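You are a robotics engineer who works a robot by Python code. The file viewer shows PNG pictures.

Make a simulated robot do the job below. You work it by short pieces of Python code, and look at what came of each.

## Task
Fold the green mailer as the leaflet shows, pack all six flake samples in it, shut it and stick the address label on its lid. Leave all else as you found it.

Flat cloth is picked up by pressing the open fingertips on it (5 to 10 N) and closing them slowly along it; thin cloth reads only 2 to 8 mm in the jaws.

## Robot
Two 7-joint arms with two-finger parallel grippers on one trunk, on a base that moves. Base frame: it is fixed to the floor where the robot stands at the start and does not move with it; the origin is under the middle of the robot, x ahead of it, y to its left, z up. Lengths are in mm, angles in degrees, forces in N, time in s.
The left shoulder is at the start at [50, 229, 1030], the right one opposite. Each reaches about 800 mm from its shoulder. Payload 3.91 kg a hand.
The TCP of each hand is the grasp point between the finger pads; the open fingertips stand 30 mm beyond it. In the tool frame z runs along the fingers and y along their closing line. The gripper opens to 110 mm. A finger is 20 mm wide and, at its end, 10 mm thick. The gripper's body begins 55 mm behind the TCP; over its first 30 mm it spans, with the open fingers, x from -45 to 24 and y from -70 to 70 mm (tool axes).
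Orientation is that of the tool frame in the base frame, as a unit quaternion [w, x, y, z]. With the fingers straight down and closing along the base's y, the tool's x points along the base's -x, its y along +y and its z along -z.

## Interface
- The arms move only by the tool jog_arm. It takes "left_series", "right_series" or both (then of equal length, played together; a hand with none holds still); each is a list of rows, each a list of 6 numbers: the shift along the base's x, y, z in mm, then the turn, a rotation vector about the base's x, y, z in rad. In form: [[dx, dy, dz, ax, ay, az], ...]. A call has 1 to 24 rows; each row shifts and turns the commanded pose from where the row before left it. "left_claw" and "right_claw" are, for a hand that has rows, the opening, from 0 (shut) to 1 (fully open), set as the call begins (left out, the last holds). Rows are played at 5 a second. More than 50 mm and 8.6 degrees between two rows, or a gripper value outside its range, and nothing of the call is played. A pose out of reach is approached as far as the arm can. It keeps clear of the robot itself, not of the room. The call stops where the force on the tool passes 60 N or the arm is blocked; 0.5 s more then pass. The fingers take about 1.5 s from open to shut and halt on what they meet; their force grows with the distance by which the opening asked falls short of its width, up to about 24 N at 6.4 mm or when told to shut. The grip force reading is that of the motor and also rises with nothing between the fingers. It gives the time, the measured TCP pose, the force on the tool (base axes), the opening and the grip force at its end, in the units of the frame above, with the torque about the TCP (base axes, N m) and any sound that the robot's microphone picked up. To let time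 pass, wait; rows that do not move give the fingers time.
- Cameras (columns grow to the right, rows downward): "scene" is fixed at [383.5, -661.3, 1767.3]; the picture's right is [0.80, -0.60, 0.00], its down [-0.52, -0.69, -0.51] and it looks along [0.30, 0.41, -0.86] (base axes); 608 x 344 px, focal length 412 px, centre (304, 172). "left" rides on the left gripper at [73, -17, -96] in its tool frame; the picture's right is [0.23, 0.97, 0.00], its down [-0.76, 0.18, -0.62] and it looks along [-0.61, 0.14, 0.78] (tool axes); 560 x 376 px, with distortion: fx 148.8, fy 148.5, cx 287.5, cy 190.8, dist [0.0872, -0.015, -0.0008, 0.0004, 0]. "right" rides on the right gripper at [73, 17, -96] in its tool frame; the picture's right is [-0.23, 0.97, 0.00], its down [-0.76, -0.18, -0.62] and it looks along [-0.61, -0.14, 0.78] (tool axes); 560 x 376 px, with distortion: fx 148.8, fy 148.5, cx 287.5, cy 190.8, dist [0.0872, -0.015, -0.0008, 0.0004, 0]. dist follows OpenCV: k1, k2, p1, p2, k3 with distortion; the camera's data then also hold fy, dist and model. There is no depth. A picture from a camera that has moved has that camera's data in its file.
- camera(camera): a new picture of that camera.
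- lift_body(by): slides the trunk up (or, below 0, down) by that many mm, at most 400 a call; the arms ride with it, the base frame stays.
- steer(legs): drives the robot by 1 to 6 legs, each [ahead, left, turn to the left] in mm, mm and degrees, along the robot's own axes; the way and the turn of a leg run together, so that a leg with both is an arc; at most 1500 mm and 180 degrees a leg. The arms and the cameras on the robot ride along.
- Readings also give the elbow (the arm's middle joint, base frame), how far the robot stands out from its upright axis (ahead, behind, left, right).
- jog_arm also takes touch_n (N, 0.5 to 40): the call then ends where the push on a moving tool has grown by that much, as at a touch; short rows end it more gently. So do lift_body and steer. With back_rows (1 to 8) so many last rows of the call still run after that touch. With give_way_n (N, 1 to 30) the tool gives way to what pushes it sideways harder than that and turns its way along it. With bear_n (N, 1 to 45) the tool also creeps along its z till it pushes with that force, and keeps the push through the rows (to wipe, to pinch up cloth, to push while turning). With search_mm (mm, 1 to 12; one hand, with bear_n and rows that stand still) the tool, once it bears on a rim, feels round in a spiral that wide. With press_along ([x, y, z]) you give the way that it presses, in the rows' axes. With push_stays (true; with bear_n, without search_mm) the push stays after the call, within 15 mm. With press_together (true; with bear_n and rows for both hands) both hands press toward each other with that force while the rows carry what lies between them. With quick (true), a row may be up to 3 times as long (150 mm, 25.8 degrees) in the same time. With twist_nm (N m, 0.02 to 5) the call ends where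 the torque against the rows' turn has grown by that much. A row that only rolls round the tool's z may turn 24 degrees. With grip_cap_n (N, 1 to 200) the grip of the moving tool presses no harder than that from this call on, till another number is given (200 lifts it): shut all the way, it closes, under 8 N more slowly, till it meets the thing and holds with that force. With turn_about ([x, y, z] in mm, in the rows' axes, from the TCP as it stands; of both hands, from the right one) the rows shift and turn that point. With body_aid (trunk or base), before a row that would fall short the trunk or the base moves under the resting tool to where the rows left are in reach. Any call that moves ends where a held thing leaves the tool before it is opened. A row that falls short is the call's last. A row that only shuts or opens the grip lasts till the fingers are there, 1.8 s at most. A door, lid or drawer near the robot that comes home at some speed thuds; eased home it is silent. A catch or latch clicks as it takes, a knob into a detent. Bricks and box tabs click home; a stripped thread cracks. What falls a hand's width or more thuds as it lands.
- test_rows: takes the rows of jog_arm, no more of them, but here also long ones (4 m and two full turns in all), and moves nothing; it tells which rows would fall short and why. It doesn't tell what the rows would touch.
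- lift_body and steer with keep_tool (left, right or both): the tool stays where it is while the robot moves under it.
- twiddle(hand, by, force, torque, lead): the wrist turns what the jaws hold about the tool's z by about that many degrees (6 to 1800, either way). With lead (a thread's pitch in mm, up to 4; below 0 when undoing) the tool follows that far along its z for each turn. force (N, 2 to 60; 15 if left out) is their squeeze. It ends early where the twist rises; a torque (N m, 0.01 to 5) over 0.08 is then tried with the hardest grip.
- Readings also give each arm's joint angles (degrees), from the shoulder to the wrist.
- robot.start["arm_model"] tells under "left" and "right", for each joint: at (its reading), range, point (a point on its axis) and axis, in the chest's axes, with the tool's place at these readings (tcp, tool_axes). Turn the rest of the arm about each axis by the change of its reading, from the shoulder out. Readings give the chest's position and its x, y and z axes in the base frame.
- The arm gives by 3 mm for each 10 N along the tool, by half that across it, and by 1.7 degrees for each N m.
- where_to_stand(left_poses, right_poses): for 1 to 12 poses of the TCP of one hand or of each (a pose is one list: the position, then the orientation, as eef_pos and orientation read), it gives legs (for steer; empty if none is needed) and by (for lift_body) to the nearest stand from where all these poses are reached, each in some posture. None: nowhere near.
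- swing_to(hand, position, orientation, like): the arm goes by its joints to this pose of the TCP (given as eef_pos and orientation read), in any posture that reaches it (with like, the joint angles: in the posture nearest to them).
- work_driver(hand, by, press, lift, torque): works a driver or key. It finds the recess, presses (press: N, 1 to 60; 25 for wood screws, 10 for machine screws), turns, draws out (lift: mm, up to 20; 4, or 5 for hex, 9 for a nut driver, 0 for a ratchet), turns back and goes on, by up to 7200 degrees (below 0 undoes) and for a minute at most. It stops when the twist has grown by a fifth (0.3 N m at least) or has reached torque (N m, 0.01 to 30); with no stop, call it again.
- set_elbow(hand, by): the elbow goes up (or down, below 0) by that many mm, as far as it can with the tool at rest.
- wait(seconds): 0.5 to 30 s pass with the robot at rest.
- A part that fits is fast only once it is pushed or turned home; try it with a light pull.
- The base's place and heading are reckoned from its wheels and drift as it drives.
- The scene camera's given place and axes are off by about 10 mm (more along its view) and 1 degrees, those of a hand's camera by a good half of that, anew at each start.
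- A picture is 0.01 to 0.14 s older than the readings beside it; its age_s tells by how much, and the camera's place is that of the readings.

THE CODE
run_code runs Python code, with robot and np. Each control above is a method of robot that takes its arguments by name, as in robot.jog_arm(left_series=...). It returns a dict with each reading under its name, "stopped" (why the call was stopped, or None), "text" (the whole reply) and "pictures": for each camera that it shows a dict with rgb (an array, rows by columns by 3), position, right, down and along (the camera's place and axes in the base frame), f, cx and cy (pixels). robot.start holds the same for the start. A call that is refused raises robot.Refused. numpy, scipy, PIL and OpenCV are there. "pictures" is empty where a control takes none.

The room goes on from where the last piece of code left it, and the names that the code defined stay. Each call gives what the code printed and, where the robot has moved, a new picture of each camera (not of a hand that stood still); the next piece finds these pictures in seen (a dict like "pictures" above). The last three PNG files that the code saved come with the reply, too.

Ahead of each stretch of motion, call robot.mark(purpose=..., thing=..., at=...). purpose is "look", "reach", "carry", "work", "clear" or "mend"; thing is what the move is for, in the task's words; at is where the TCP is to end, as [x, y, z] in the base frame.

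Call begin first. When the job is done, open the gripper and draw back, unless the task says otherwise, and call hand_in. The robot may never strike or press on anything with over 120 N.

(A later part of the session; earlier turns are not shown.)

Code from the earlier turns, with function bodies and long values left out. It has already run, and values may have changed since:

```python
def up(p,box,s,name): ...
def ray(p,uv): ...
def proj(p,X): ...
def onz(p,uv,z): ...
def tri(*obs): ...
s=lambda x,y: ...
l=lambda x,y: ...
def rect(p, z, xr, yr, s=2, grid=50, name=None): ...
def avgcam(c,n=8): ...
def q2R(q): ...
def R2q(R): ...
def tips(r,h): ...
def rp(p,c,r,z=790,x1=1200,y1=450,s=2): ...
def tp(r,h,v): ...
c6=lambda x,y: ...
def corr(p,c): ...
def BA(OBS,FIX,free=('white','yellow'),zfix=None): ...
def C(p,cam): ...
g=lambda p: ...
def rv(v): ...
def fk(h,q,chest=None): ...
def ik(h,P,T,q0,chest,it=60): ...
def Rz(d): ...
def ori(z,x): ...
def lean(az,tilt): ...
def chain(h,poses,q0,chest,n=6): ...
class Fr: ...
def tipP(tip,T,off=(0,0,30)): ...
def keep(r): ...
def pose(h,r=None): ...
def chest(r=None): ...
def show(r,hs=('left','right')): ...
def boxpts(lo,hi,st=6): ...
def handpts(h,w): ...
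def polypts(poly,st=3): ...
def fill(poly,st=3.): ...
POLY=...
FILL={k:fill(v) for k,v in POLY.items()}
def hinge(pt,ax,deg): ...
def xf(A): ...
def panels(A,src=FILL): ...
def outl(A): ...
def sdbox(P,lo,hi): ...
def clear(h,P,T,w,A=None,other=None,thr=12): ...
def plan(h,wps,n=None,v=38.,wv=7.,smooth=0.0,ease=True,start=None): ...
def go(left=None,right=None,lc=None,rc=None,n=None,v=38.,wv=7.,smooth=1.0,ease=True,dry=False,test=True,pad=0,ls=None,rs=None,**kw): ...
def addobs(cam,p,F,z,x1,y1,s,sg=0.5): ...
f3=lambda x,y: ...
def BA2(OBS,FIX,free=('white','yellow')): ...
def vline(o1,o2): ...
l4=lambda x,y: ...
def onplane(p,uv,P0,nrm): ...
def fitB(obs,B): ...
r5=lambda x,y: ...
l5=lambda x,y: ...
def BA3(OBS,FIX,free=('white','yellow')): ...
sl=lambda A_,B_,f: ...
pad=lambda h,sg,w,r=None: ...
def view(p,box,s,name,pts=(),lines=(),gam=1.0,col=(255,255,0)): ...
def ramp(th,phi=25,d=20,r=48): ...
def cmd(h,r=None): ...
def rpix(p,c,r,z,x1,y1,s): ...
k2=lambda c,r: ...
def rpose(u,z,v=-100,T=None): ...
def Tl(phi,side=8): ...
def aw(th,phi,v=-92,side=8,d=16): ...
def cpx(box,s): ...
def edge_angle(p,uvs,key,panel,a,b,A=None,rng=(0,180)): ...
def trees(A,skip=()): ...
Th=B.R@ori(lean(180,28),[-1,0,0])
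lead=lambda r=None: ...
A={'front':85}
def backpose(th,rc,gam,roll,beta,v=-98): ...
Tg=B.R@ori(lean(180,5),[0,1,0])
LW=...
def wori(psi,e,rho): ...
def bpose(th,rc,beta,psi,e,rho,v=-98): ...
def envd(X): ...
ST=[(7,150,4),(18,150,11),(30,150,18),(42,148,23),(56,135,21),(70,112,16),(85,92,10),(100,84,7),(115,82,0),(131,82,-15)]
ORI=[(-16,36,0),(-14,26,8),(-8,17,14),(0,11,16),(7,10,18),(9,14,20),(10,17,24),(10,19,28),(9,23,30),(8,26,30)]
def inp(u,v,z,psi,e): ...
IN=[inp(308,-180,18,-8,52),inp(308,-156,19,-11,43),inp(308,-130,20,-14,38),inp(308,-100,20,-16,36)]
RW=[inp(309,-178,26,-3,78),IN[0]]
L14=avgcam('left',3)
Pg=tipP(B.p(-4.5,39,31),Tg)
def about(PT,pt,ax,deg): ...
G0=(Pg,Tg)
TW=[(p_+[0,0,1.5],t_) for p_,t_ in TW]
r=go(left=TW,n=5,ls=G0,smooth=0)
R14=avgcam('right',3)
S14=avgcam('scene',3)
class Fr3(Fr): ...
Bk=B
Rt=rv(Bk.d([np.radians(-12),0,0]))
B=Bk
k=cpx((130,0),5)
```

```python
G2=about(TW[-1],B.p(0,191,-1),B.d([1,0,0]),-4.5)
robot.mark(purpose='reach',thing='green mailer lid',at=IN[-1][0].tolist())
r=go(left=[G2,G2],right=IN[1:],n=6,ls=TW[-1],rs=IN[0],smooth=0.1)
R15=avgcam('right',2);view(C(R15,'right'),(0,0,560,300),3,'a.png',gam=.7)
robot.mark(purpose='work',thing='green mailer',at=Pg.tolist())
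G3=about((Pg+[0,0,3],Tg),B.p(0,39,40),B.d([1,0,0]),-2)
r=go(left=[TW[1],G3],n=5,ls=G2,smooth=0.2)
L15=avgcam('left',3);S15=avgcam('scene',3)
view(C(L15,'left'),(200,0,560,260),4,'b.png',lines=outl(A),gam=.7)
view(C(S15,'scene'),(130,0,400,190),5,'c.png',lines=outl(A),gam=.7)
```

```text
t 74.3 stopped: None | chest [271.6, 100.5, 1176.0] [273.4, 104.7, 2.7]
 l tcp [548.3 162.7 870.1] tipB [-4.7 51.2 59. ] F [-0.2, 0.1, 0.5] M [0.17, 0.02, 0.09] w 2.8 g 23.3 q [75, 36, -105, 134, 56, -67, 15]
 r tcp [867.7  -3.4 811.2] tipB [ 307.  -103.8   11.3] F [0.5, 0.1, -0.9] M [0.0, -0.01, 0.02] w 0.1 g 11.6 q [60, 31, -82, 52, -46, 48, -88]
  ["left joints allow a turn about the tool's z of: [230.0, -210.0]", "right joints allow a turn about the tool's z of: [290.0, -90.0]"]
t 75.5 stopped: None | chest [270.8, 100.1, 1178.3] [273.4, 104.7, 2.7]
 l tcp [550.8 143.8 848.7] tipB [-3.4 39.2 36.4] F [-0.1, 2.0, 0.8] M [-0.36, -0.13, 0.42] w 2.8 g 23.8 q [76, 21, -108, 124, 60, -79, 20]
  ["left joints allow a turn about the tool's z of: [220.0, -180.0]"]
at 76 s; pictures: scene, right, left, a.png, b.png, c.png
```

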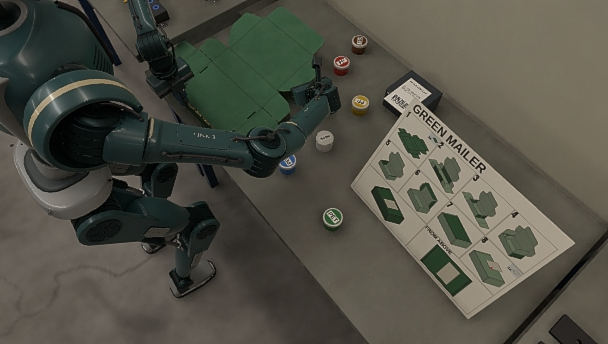

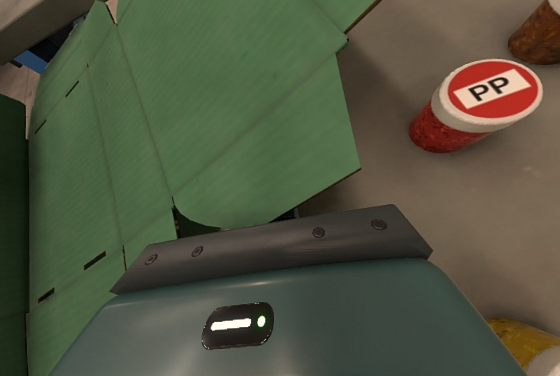

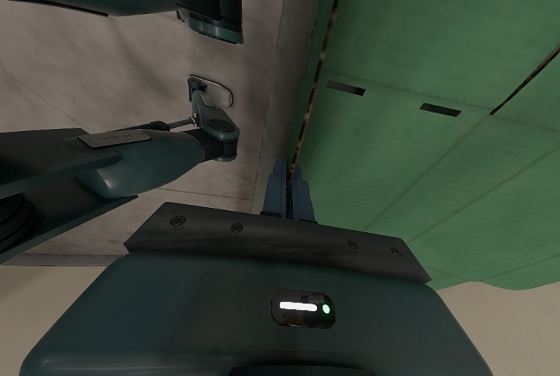

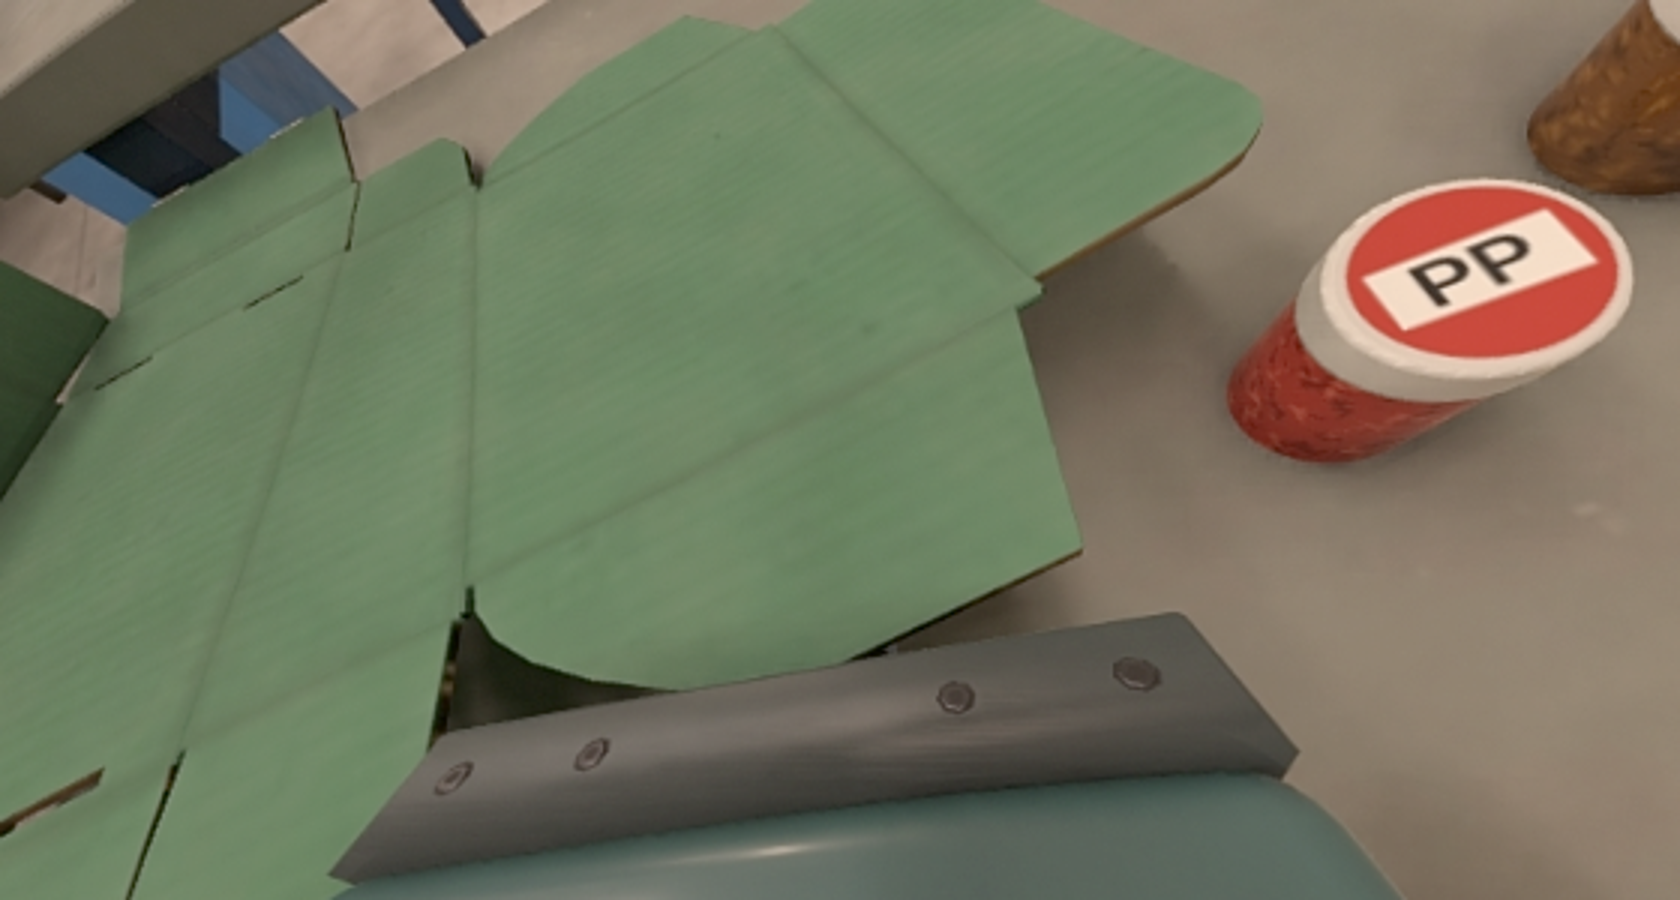

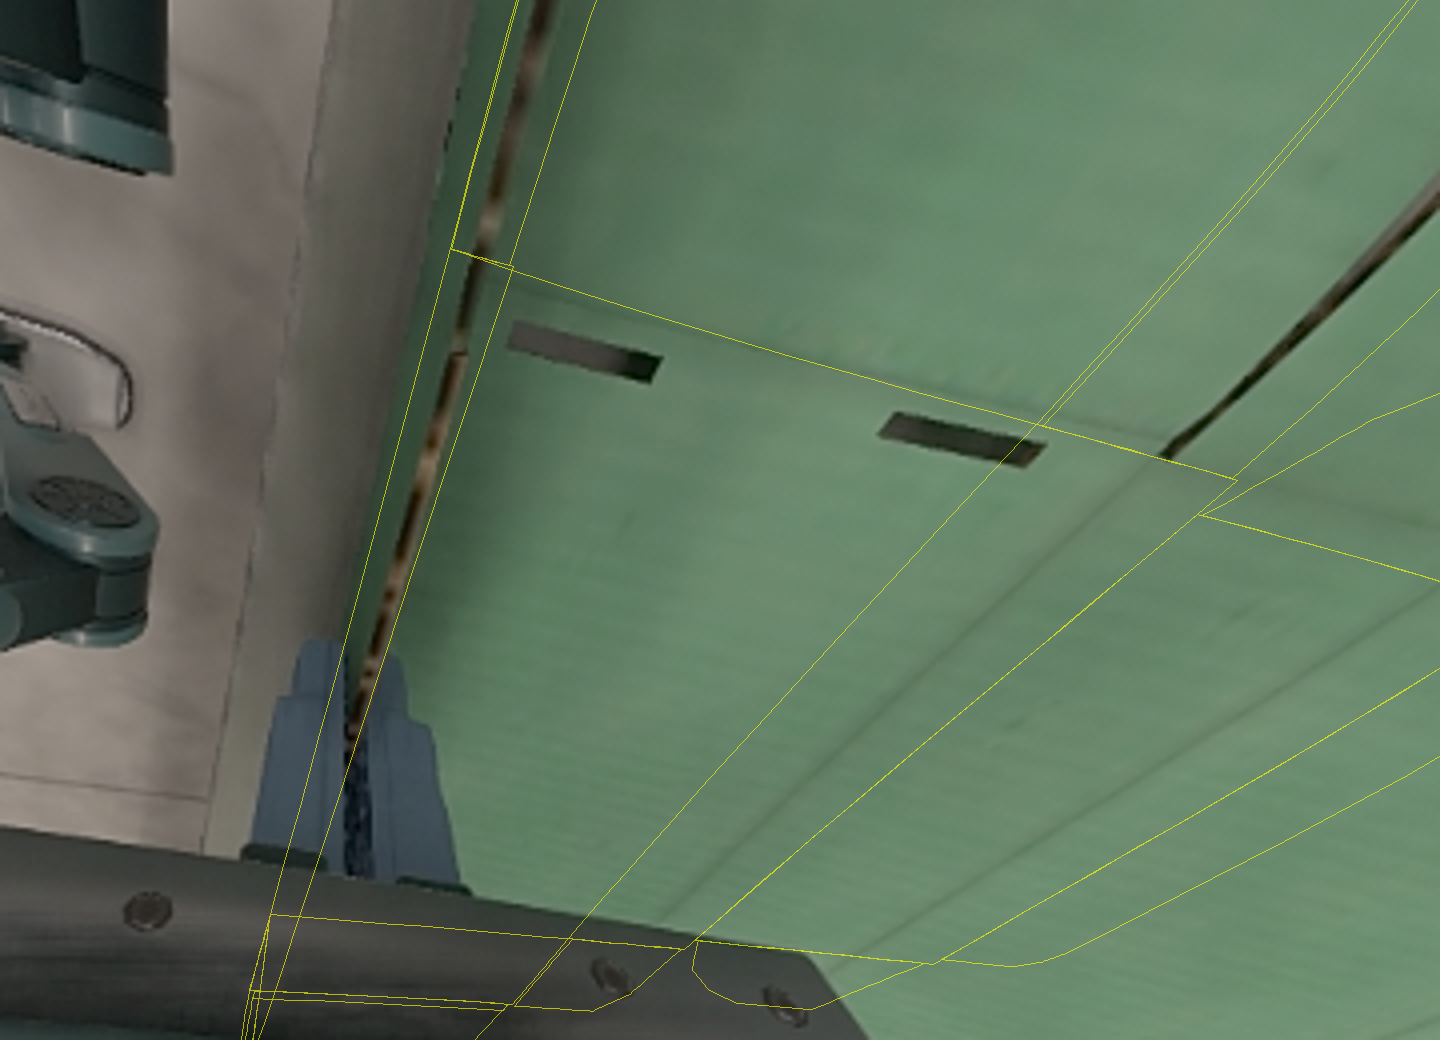

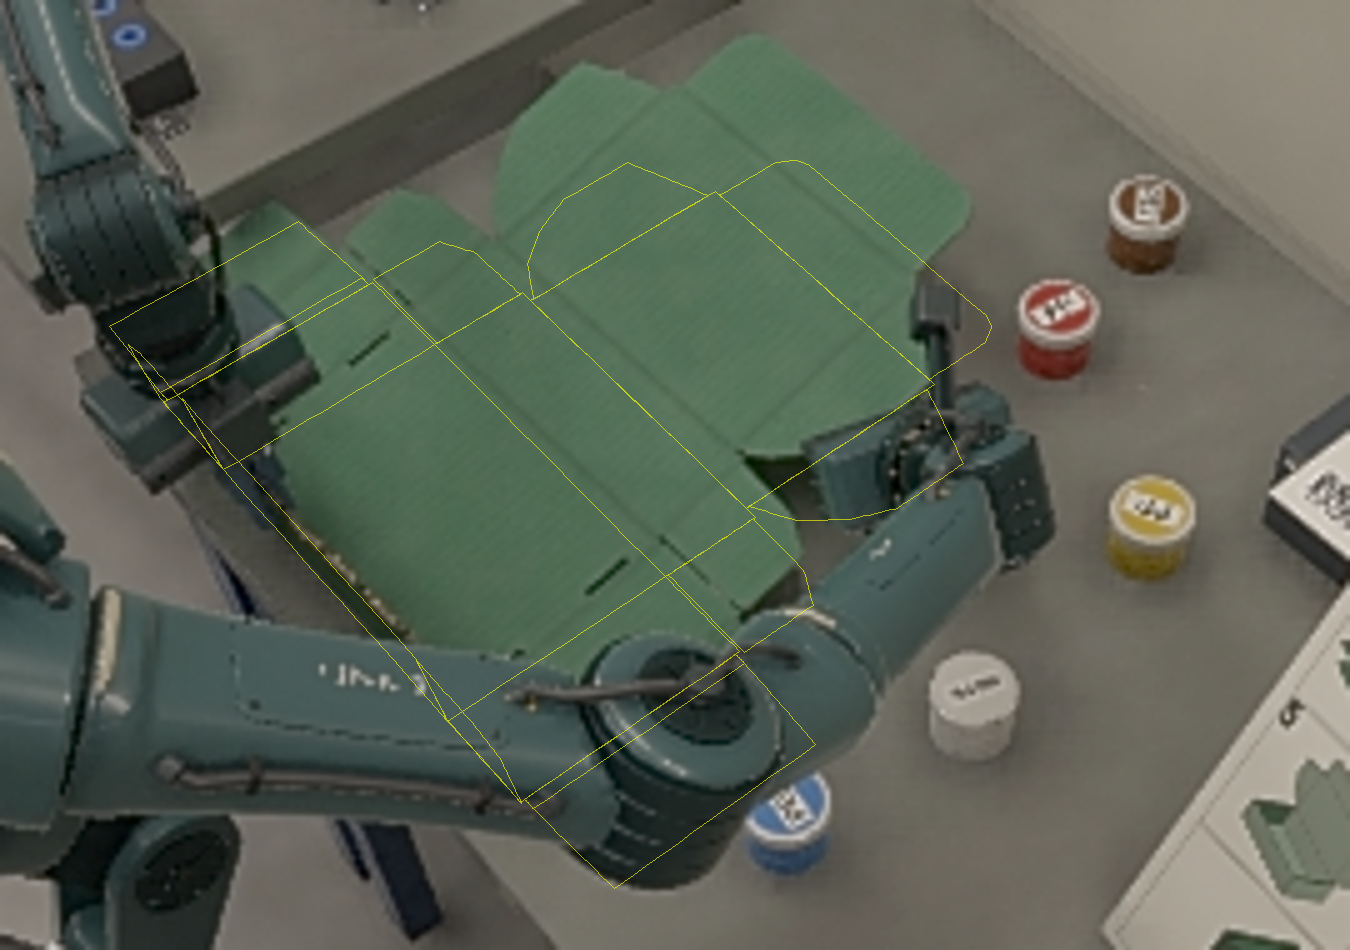

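```python
F1=inp(306,-99,52,-10,17);print(clear('right',*F1,0,None,thr=25))
robot.mark(purpose='work',thing='green mailer lid',at=F1[0].tolist())
r=go(right=[F1],n=4,rs=IN[-1])
Phold=tipP(B.p(76,42,0),Th,(10,0,30))
LW=[(tipP(B.p(-6,39,84),Tg),Tg),(tipP(B.p(30,40,88),sl(Tg,Th,.3)),sl(Tg,Th,.3)),(tipP(B.p(72,42,62),sl(Tg,Th,.8)),sl(Tg,Th,.8)),(Phold+[0,0,22],Th)]
pl=go(left=LW,dry=True,smooth=0.3,ls=G3)
cl=[clear('left',*pl['left'][i],min(110,15*i),A) for i in range(len(pl['left']))];print(cl)
assert min([99]+[v for c in cl[4:] for v in c.values()])>6
robot.mark(purpose='reach',thing='green mailer base',at=Phold.tolist())
r=go(left=LW,smooth=0.3,ls=G3,lc=110)
S15=avgcam('scene',3);R15=avgcam('right',3)
view(C(S15,'scene'),(130,0,400,190),5,'c.png',lines=outl(A),gam=.7)
view(C(R15,'right'),(0,0,560,300),3,'a.png',gam=.7)
```

```text
{'body:table': 25, 'body:white': 17, 'wrist:white': 9}
t 76.9 stopped: None | chest [270.9, 100.3, 1178.1] [273.4, 104.7, 2.7]
 r tcp [867.5  -6.7 833.5] tipB [ 305.1 -102.2   42.5] F [-0.2, -0.9, -1.1] M [0.08, 0.0, 0.05] w 0.1 g 11.6 q [54, 24, -68, 34, -33, 68, -109]
  ["right joints allow a turn about the tool's z of: [290.0, -60.0]"]
16 rows; every row is in reach {'left': (np.float64(29.0), np.float64(6.8))}
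[{'fing:front': 1}, {'fing:front': 7}, {}, {}, {}, {}, {}, {'fing:front': 8}, {'fing:front': 2}, {'fing:front': 3}, {}, {}, {}, {}, {}, {}, {}]
Traceback (most recent call last):
  File "code56", line 9, in <module>
    assert min([99]+[v for c in cl[4:] for v in c.values()])>6
           ^^^^^^^^^^^^^^^^^^^^^^^^^^^^^^^^^^^^^^^^^^^^^^^^^^^
AssertionError
at 77 s; pictures: scene, right
```

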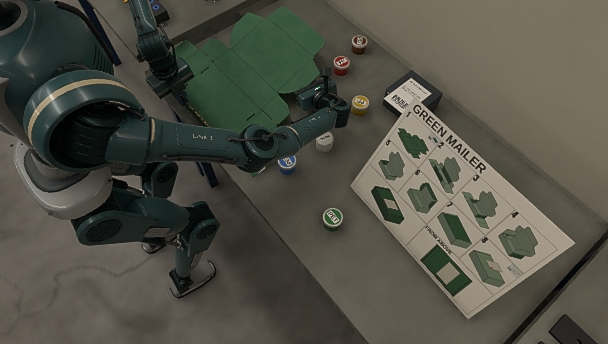

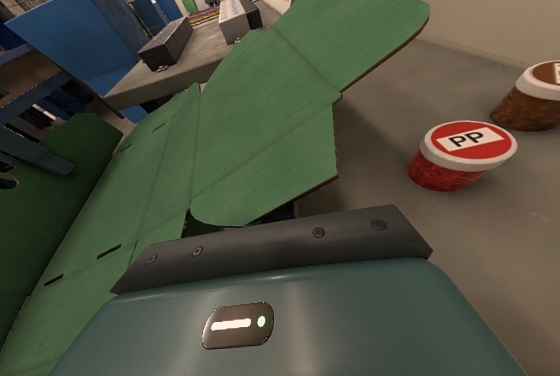

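```python
LW=[(tipP(B.p(-6,39,88),Tg),Tg),(tipP(B.p(25,40,104),sl(Tg,Th,.35)),sl(Tg,Th,.35)),(tipP(B.p(74,42,78),sl(Tg,Th,.8)),sl(Tg,Th,.8)),(Phold+[0,0,22],Th)]
pl=go(left=LW,dry=True,smooth=0.3,ls=G3)
cl=[clear('left',*pl['left'][i],min(110,15*i),{'front':78}) for i in range(len(pl['left']))];print(cl)
assert min([99]+[v for c in cl[4:] for v in c.values()])>6
robot.mark(purpose='reach',thing='green mailer base',at=Phold.tolist())
r=go(left=LW,smooth=0.3,ls=G3,lc=110)
S15=avgcam('scene',3);R15=avgcam('right',3)
view(C(S15,'scene'),(130,0,400,190),5,'c.png',lines=outl(A),gam=.7)
view(C(R15,'right'),(0,0,560,300),3,'a.png',gam=.7)
```

```text
16 rows; every row is in reach {'left': (np.float64(32.0), np.float64(6.8))}
[{'fing:front': 1}, {'fing:front': 1}, {}, {}, {}, {}, {}, {}, {}, {}, {}, {}, {}, {}, {}, {}, {}]
t 80.5 stopped: None | chest [270.9, 100.7, 1178.3] [273.4, 104.7, 2.7]
 l tcp [626.5 153.9 836. ] tipB [84.4 45.6 27.2] F [-0.2, -0.2, 1.3] M [0.02, 0.04, 0.01] w 109.9 g 0.0 q [62, 23, -100, 120, 29, -92, 102]
  ["left joints allow a turn about the tool's z of: [320.0, -130.0]"]
at 81 s; pictures: scene, left, c.png, a.png
```

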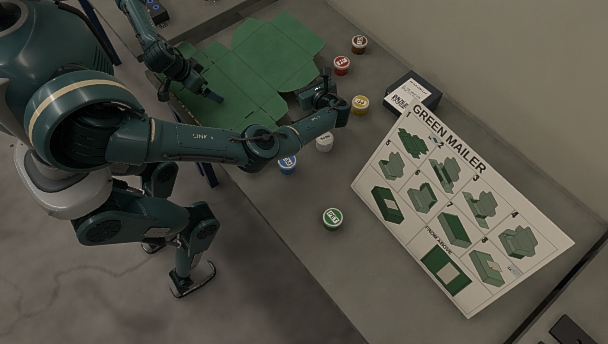

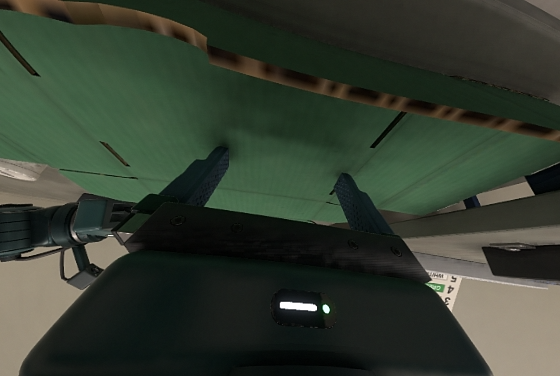

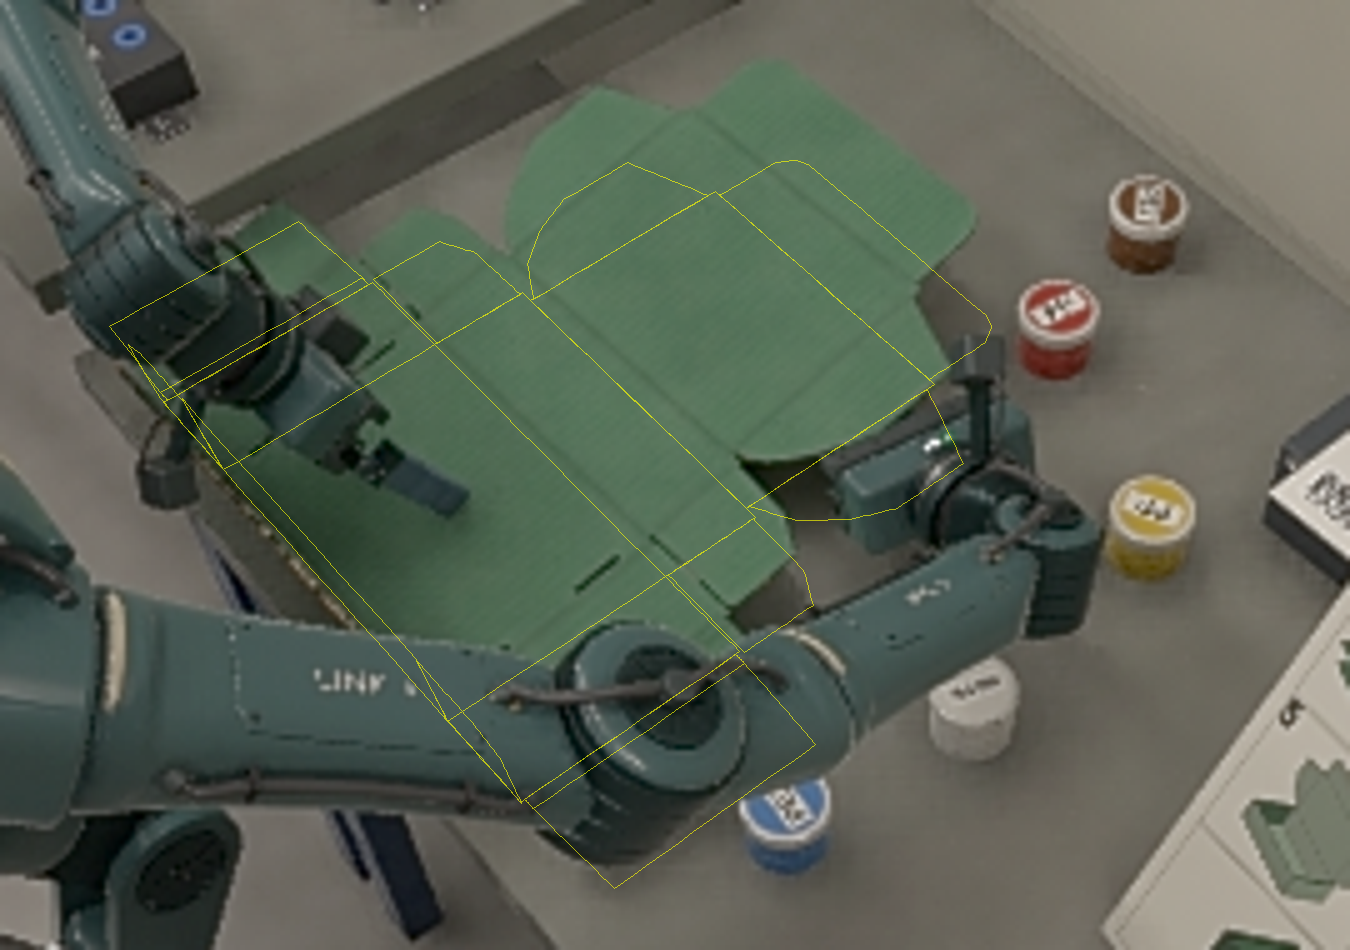

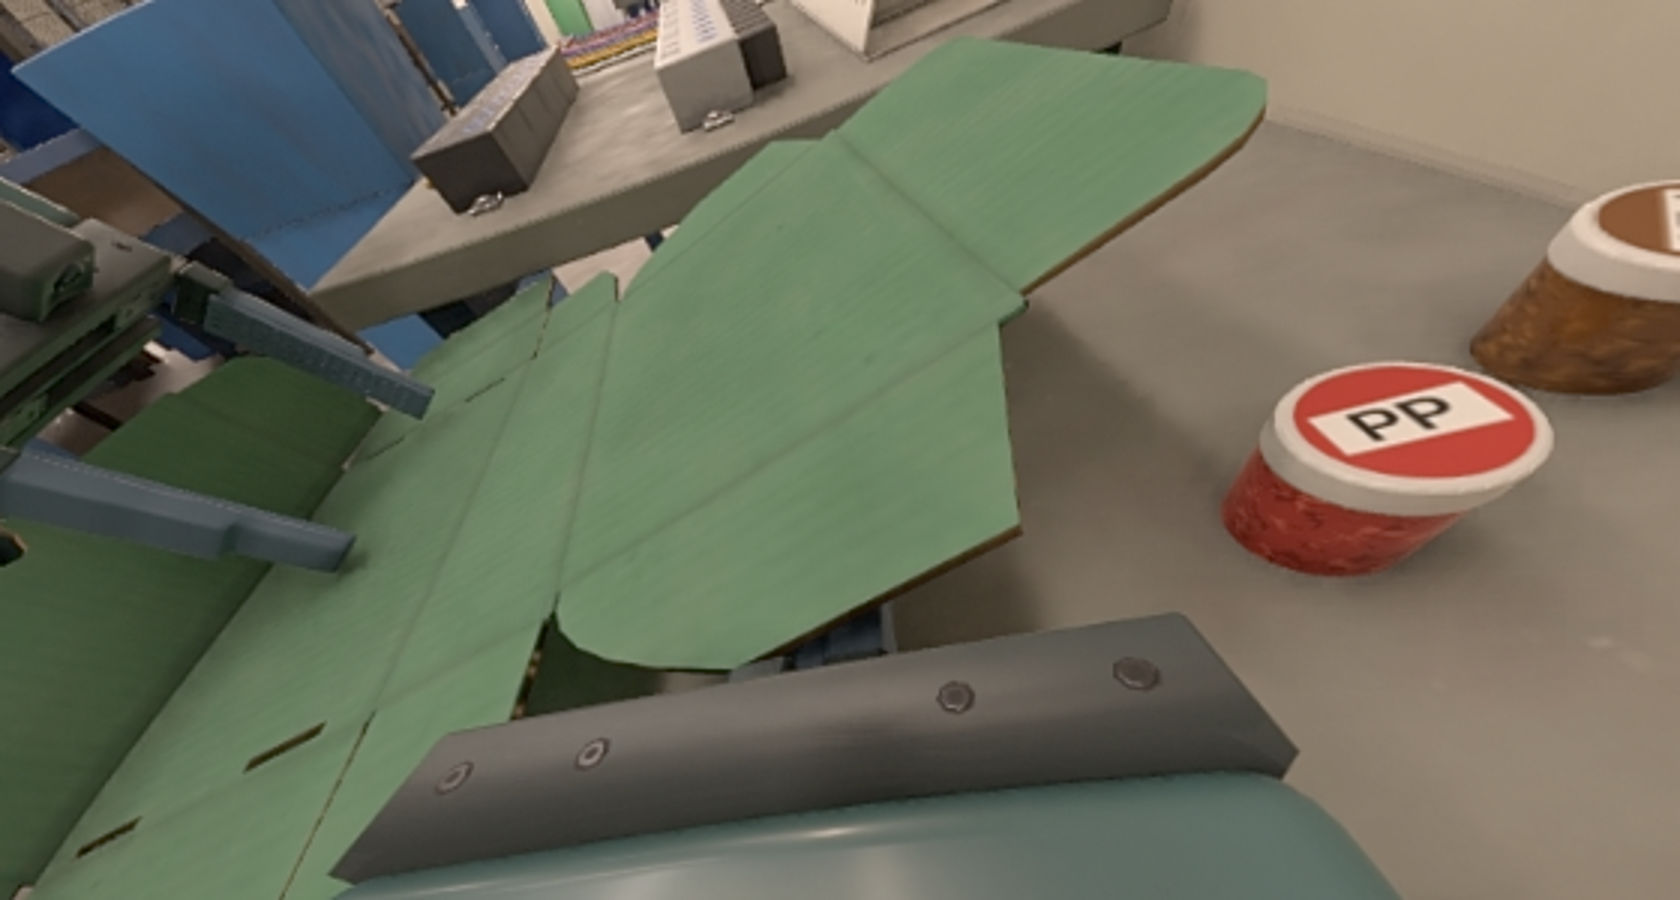

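```python
robot.mark(purpose='work',thing='green mailer base',at=Phold.tolist())
rows=[[0,0,-5,0,0,0]]*4+[[0,0,-3,0,0,0]]*2+[[0,0,-1,0,0,0]]*2+[[0]*6]*2
r=keep(robot.jog_arm(left_series=rows,bear_n=22,press_along=[0,0,-1],push_stays=True));show(r)
S16=avgcam('scene',4);R16=avgcam('right',3);L16=avgcam('left',3)
view(C(S16,'scene'),(130,0,400,190),5,'c.png',lines=outl({'front':85,'back':15,'lid':8}),gam=.7)
view(C(R16,'right'),(0,0,420,300),4,'a.png',lines=outl({'front':85,'back':15,'lid':8}),gam=.7)
```

```text
t 82.8 stopped: None | chest [269.8, 100.3, 1178.1] [273.4, 104.7, 2.7]
 l tcp [628.7 152.6 814.5] tipB [86.9 44.2  5.9] F [1.2, 2.8, 19.7] M [0.22, -0.19, 0.0] w 109.8 g 0.0 q [59, 22, -101, 117, 25, -90, 102]
 r tcp [866.3  -6.8 833.6] tipB [ 303.9 -102.3   42.6] F [0.3, -1.7, -2.9] M [0.07, -0.05, 0.02] w 0.1 g 11.6 q [55, 24, -70, 35, -31, 67, -109]
  ["left joints allow a turn about the tool's z of: [320.0, -120.0]"]
at 83 s; pictures: scene, left, c.png, a.png
```

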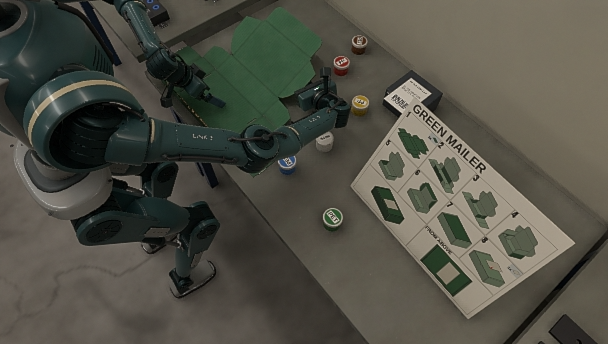

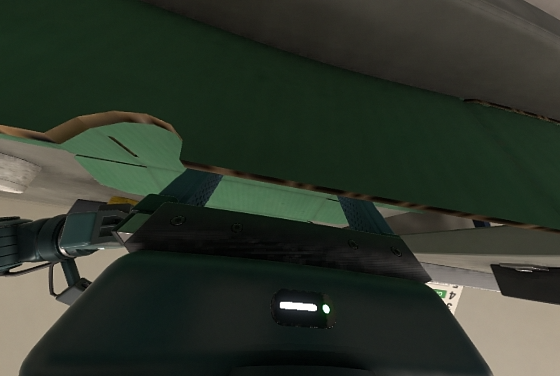

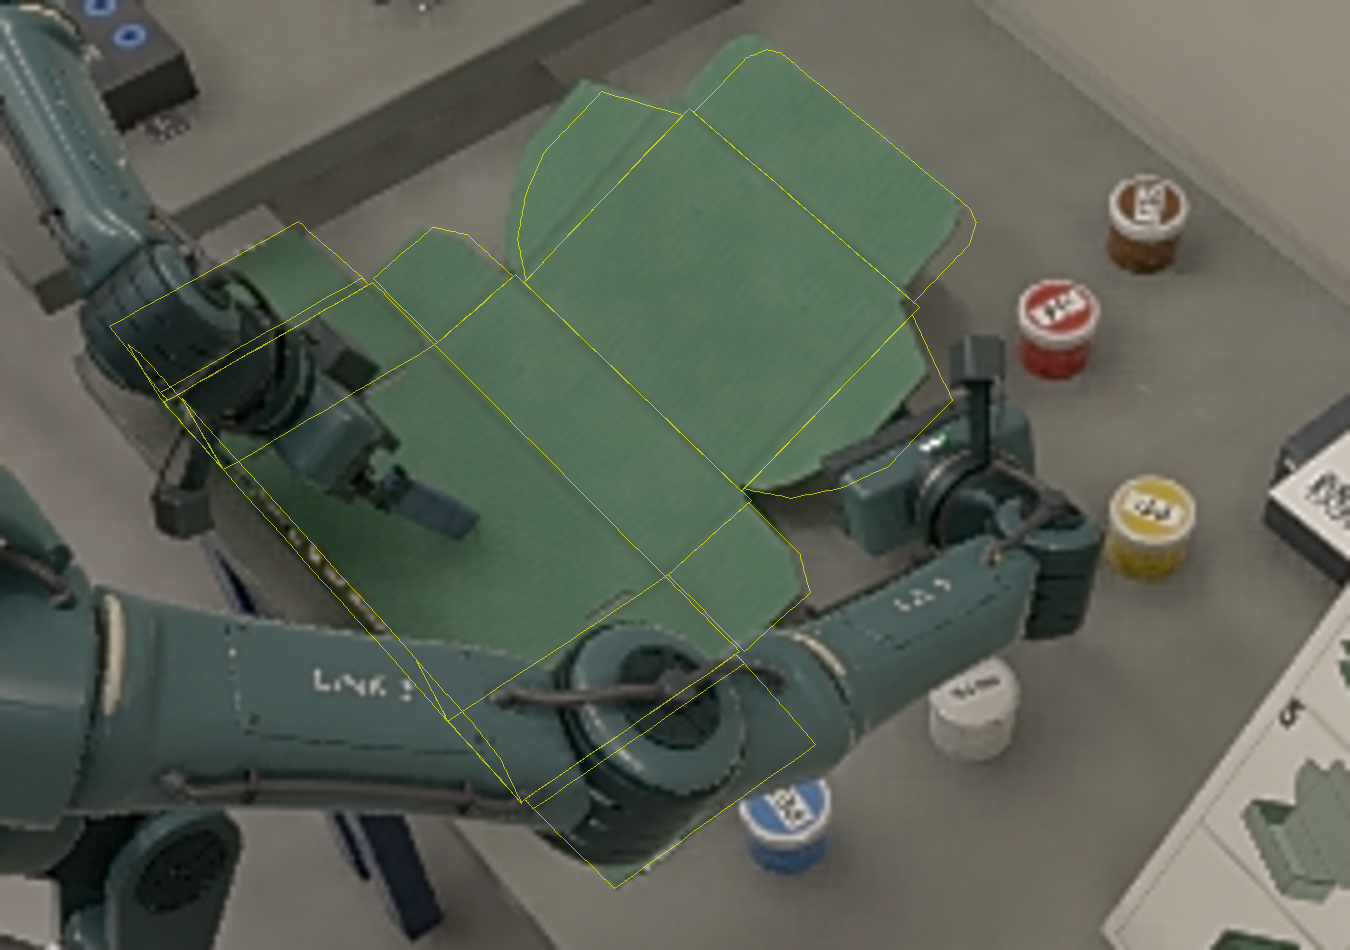

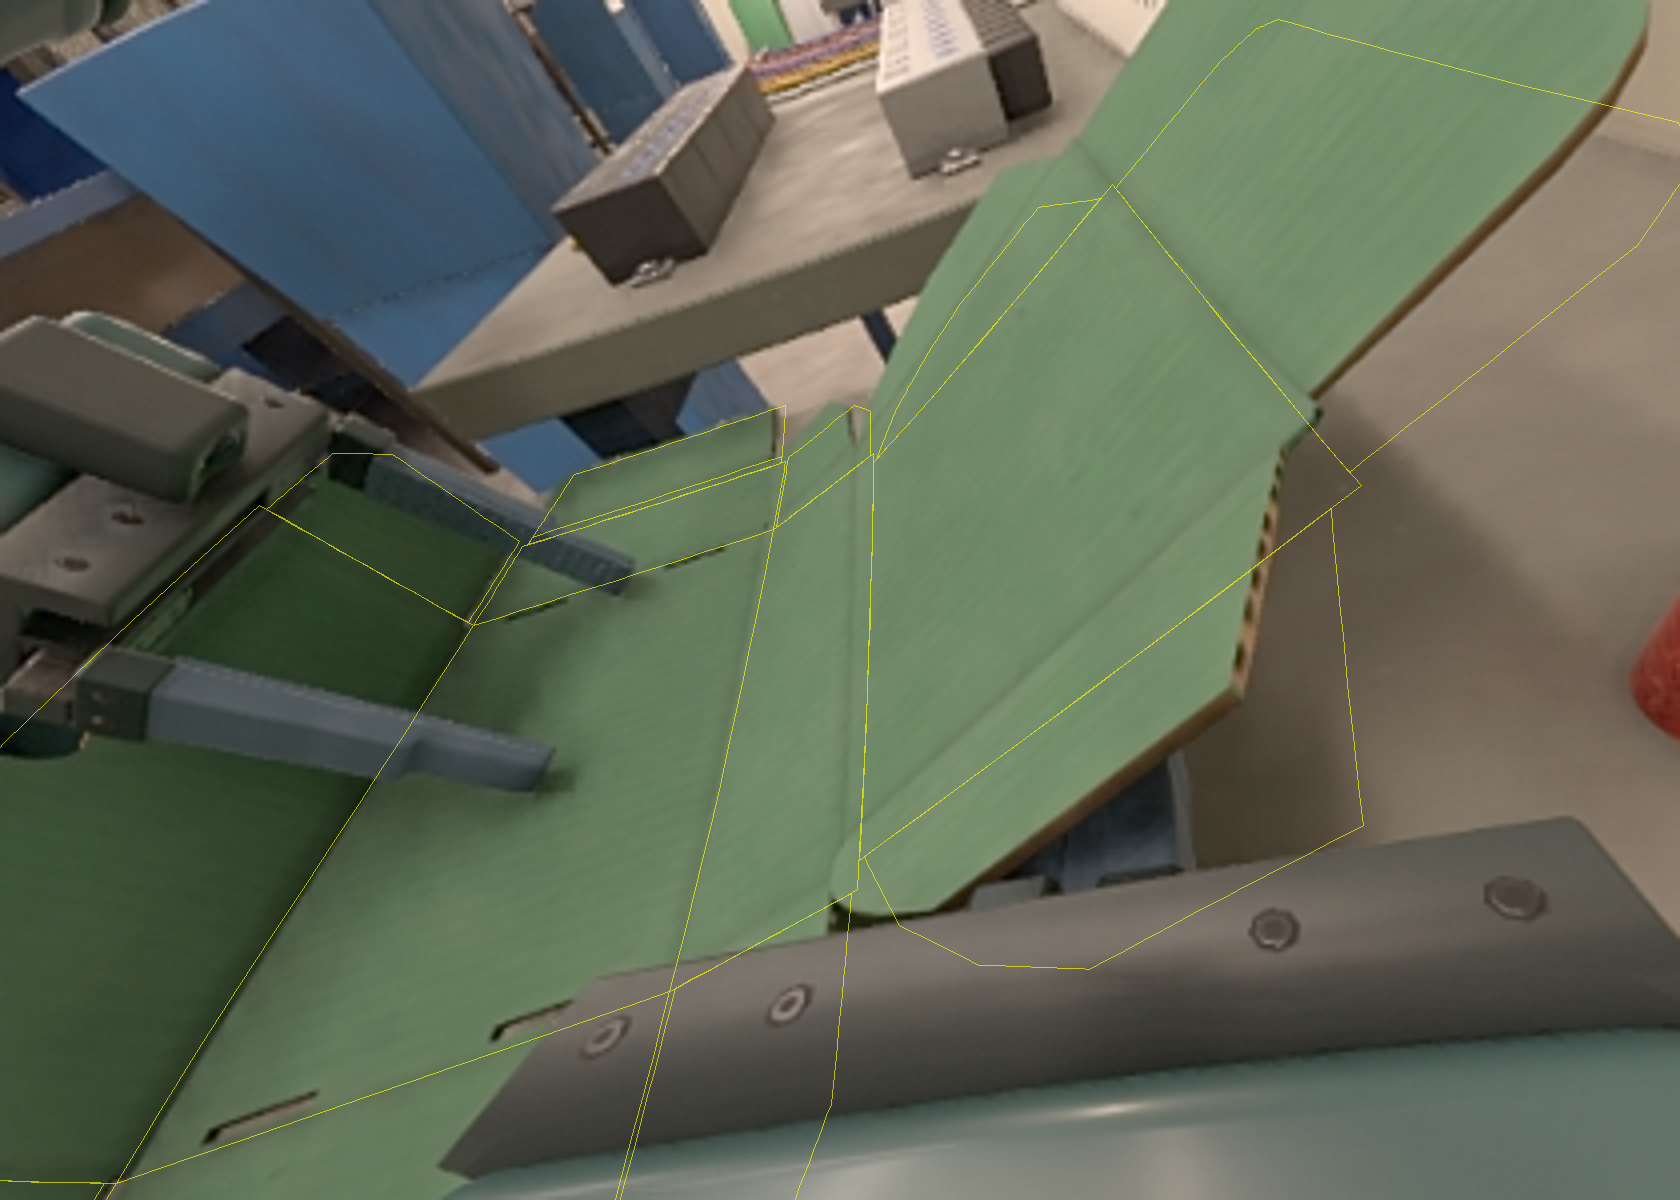

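```python
POLY['lid']=[(223,-108),(373,-108),(373,108),(223,108)];FILL['lid']=fill(POLY['lid'])
BP=[bpose(*a,*o,v=-95)[:2] for a,o in zip(ST,ORI)]
robot.mark(purpose='work',thing='green mailer back wall',at=BP[6][0].tolist())
r=go(right=BP[2:7],n=12,rs=F1,smooth=0.15,pad=2);show(r,['left'])
R17=avgcam('right',3);S17=avgcam('scene',3)
A2={'front':85,'back':85,'lid':10}
view(C(S17,'scene'),(130,0,400,190),5,'c.png',lines=outl(A2),gam=.7)
view(C(R17,'right'),(0,0,560,300),3,'a.png',lines=outl(A2),gam=.7)
```

```text
t 85.8 stopped: None | chest [269.5, 100.6, 1178.2] [273.4, 104.7, 2.7]
 r tcp [743.1  -5.3 883.9] tipB [171.  -92.6  92.8] F [2.2, 1.7, 2.6] M [0.03, 0.0, -0.13] w 0.1 g 11.5 q [49, 43, -68, 72, -38, 70, -124]
  ["right joints allow a turn about the tool's z of: [330.0, -50.0]"]
t 85.8 stopped: None | chest [269.5, 100.6, 1178.2] [273.4, 104.7, 2.7]
 l tcp [628.7 152.6 814.5] tipB [87.  44.2  5.9] F [1.8, 3.0, 21.5] M [0.19, -0.18, -0.03] w 109.8 g 0.0 q [59, 22, -101, 117, 25, -90, 102]
  ["right joints allow a turn about the tool's z of: [330.0, -50.0]"]
at 86 s; pictures: scene, right, c.png, a.png
```

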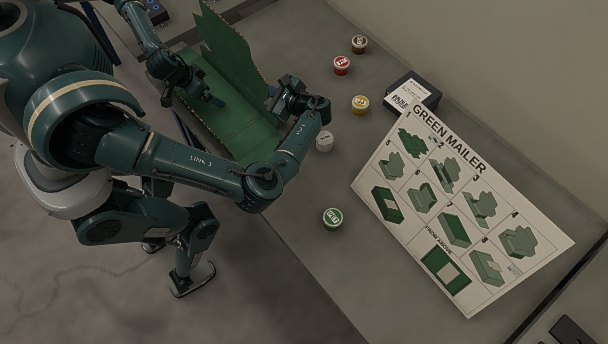

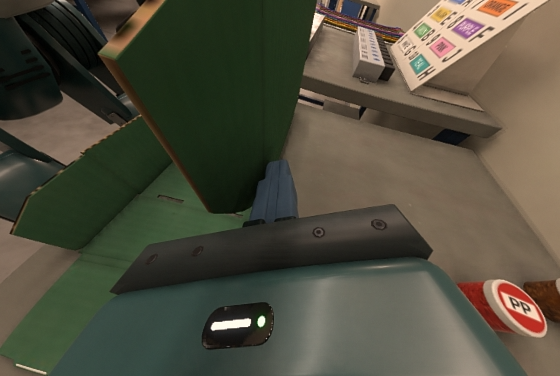

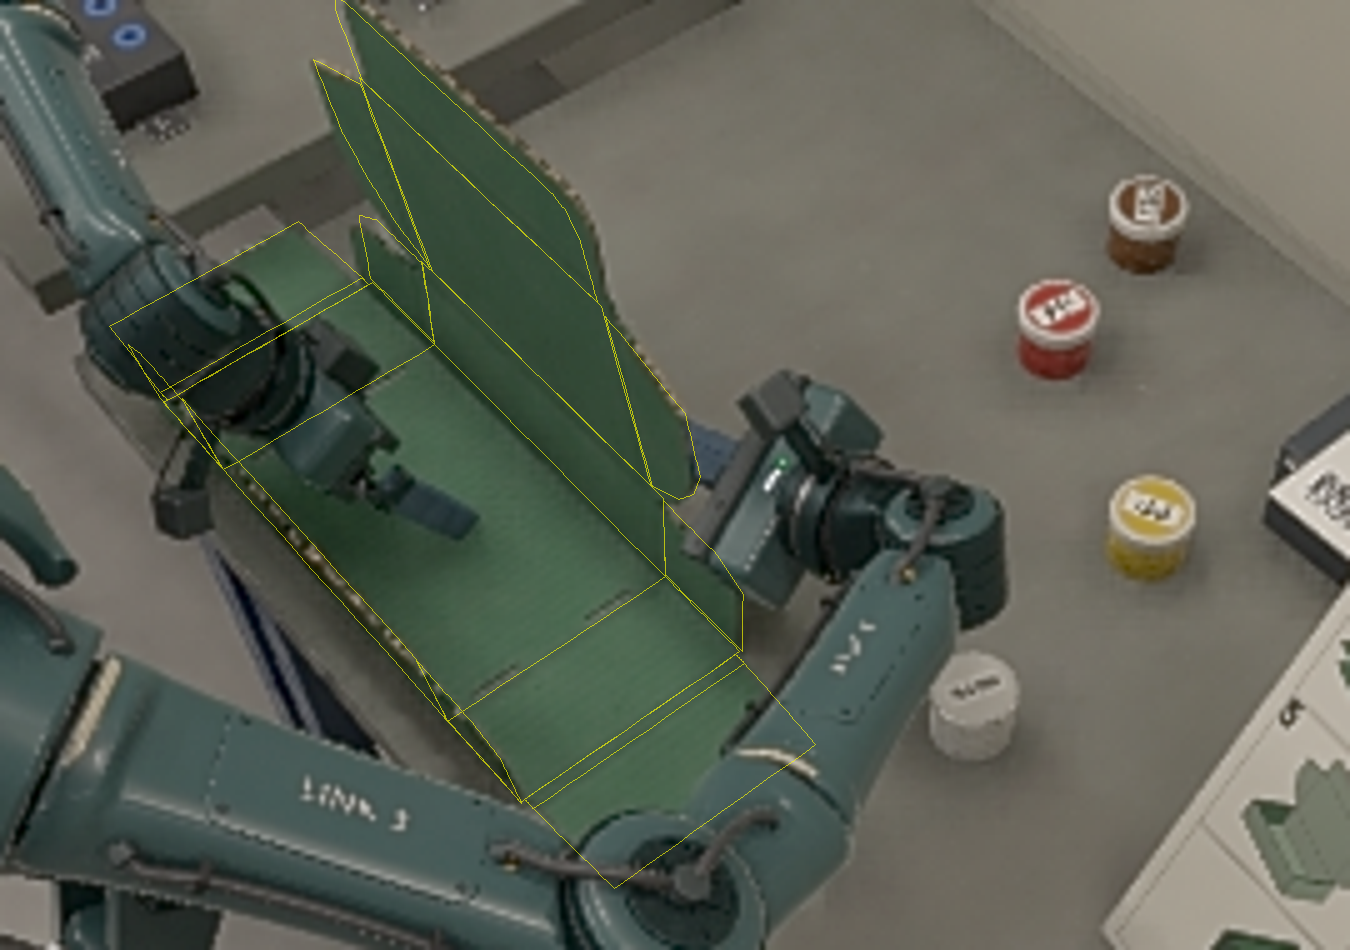

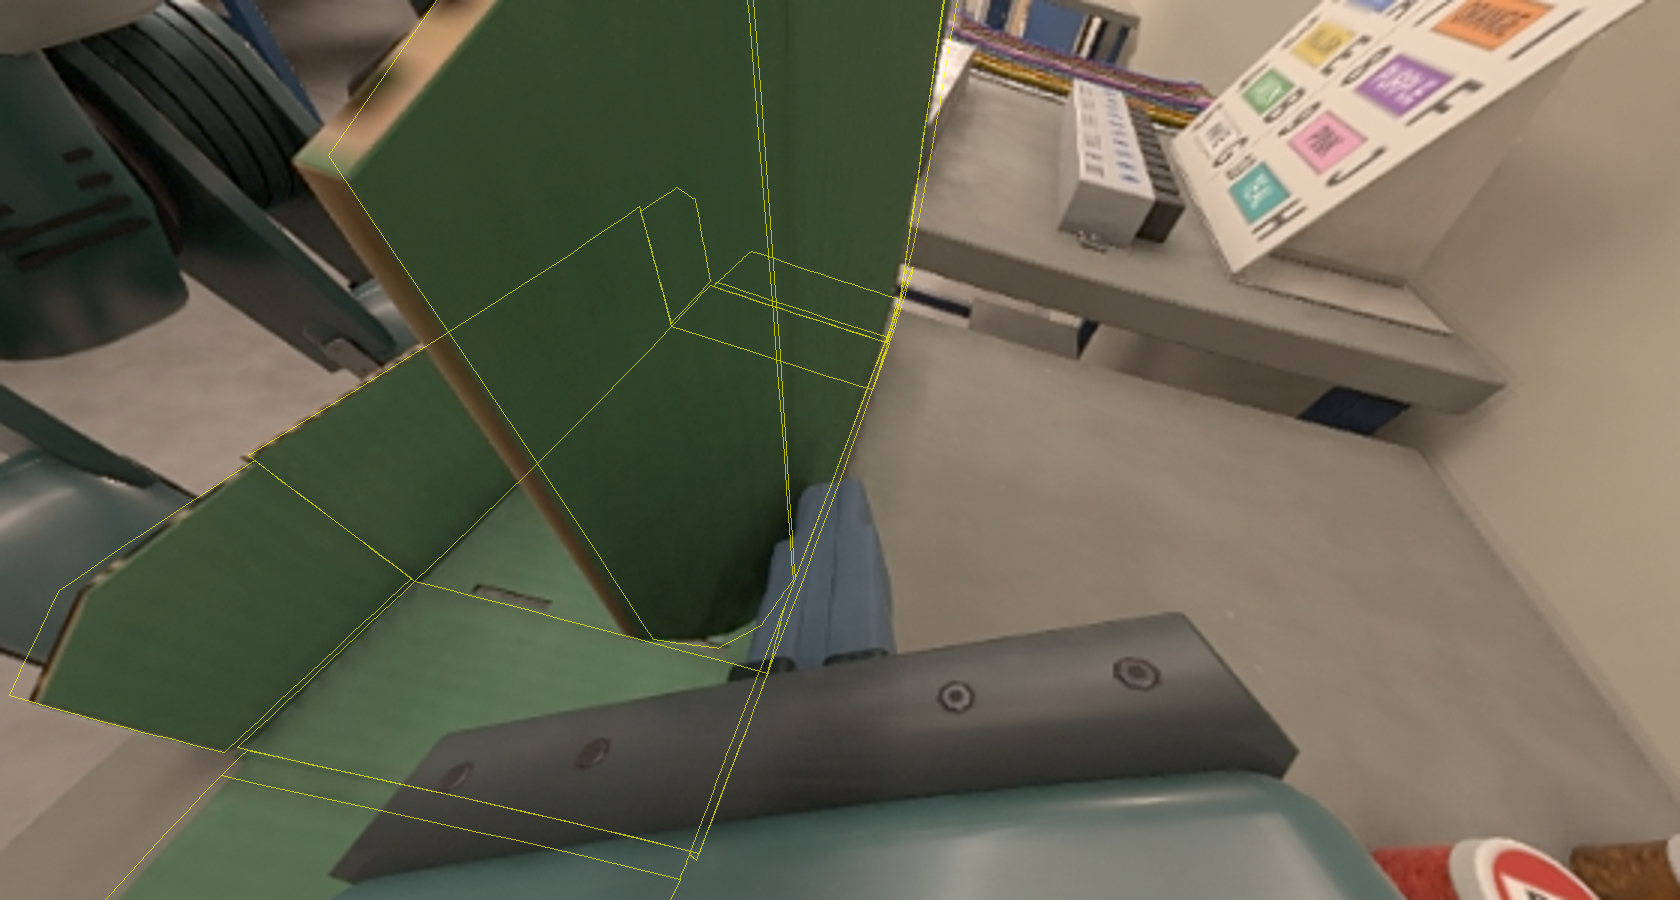

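```python
BP[7]=bpose(100,86,7,10,19,28,v=-95)[:2];BP[8]=bpose(115,84,0,9,23,30,v=-95)[:2];BP[9]=bpose(131,83,-16,8,26,30,v=-95)[:2]
robot.mark(purpose='work',thing='green mailer back wall',at=BP[9][0].tolist())
r=go(right=BP[7:],n=7,rs=BP[6],smooth=0.1,pad=3);show(r,['left'])
R18=avgcam('right',3);S18=avgcam('scene',3)
A2={'front':85,'back':131,'lid':-16}
view(C(S18,'scene'),(130,0,400,190),5,'c.png',lines=outl(A2),gam=.7)
view(C(R18,'right'),(0,0,560,300),3,'a.png',lines=outl(A2),gam=.7)
```

```text
t 87.9 stopped: None | chest [269.5, 100.8, 1177.9] [273.4, 104.7, 2.7]
 r tcp [685.9  -8.9 866.5] tipB [115.  -93.9  71.2] F [5.2, 3.3, 5.7] M [0.18, 0.04, -0.19] w 0.1 g 12.2 q [46, 53, -72, 92, -46, 57, -124]
  ["right joints allow a turn about the tool's z of: [340.0, -50.0]"]
t 87.9 stopped: None | chest [269.5, 100.8, 1177.9] [273.4, 104.7, 2.7]
 l tcp [628.6 152.5 814.4] tipB [86.9 44.1  5.8] F [0.9, 1.1, 23.3] M [0.27, -0.25, -0.03] w 109.8 g 0.0 q [59, 22, -101, 117, 25, -90, 102]
  ["right joints allow a turn about the tool's z of: [340.0, -50.0]"]
at 88 s; pictures: scene, right, c.png, a.png
```

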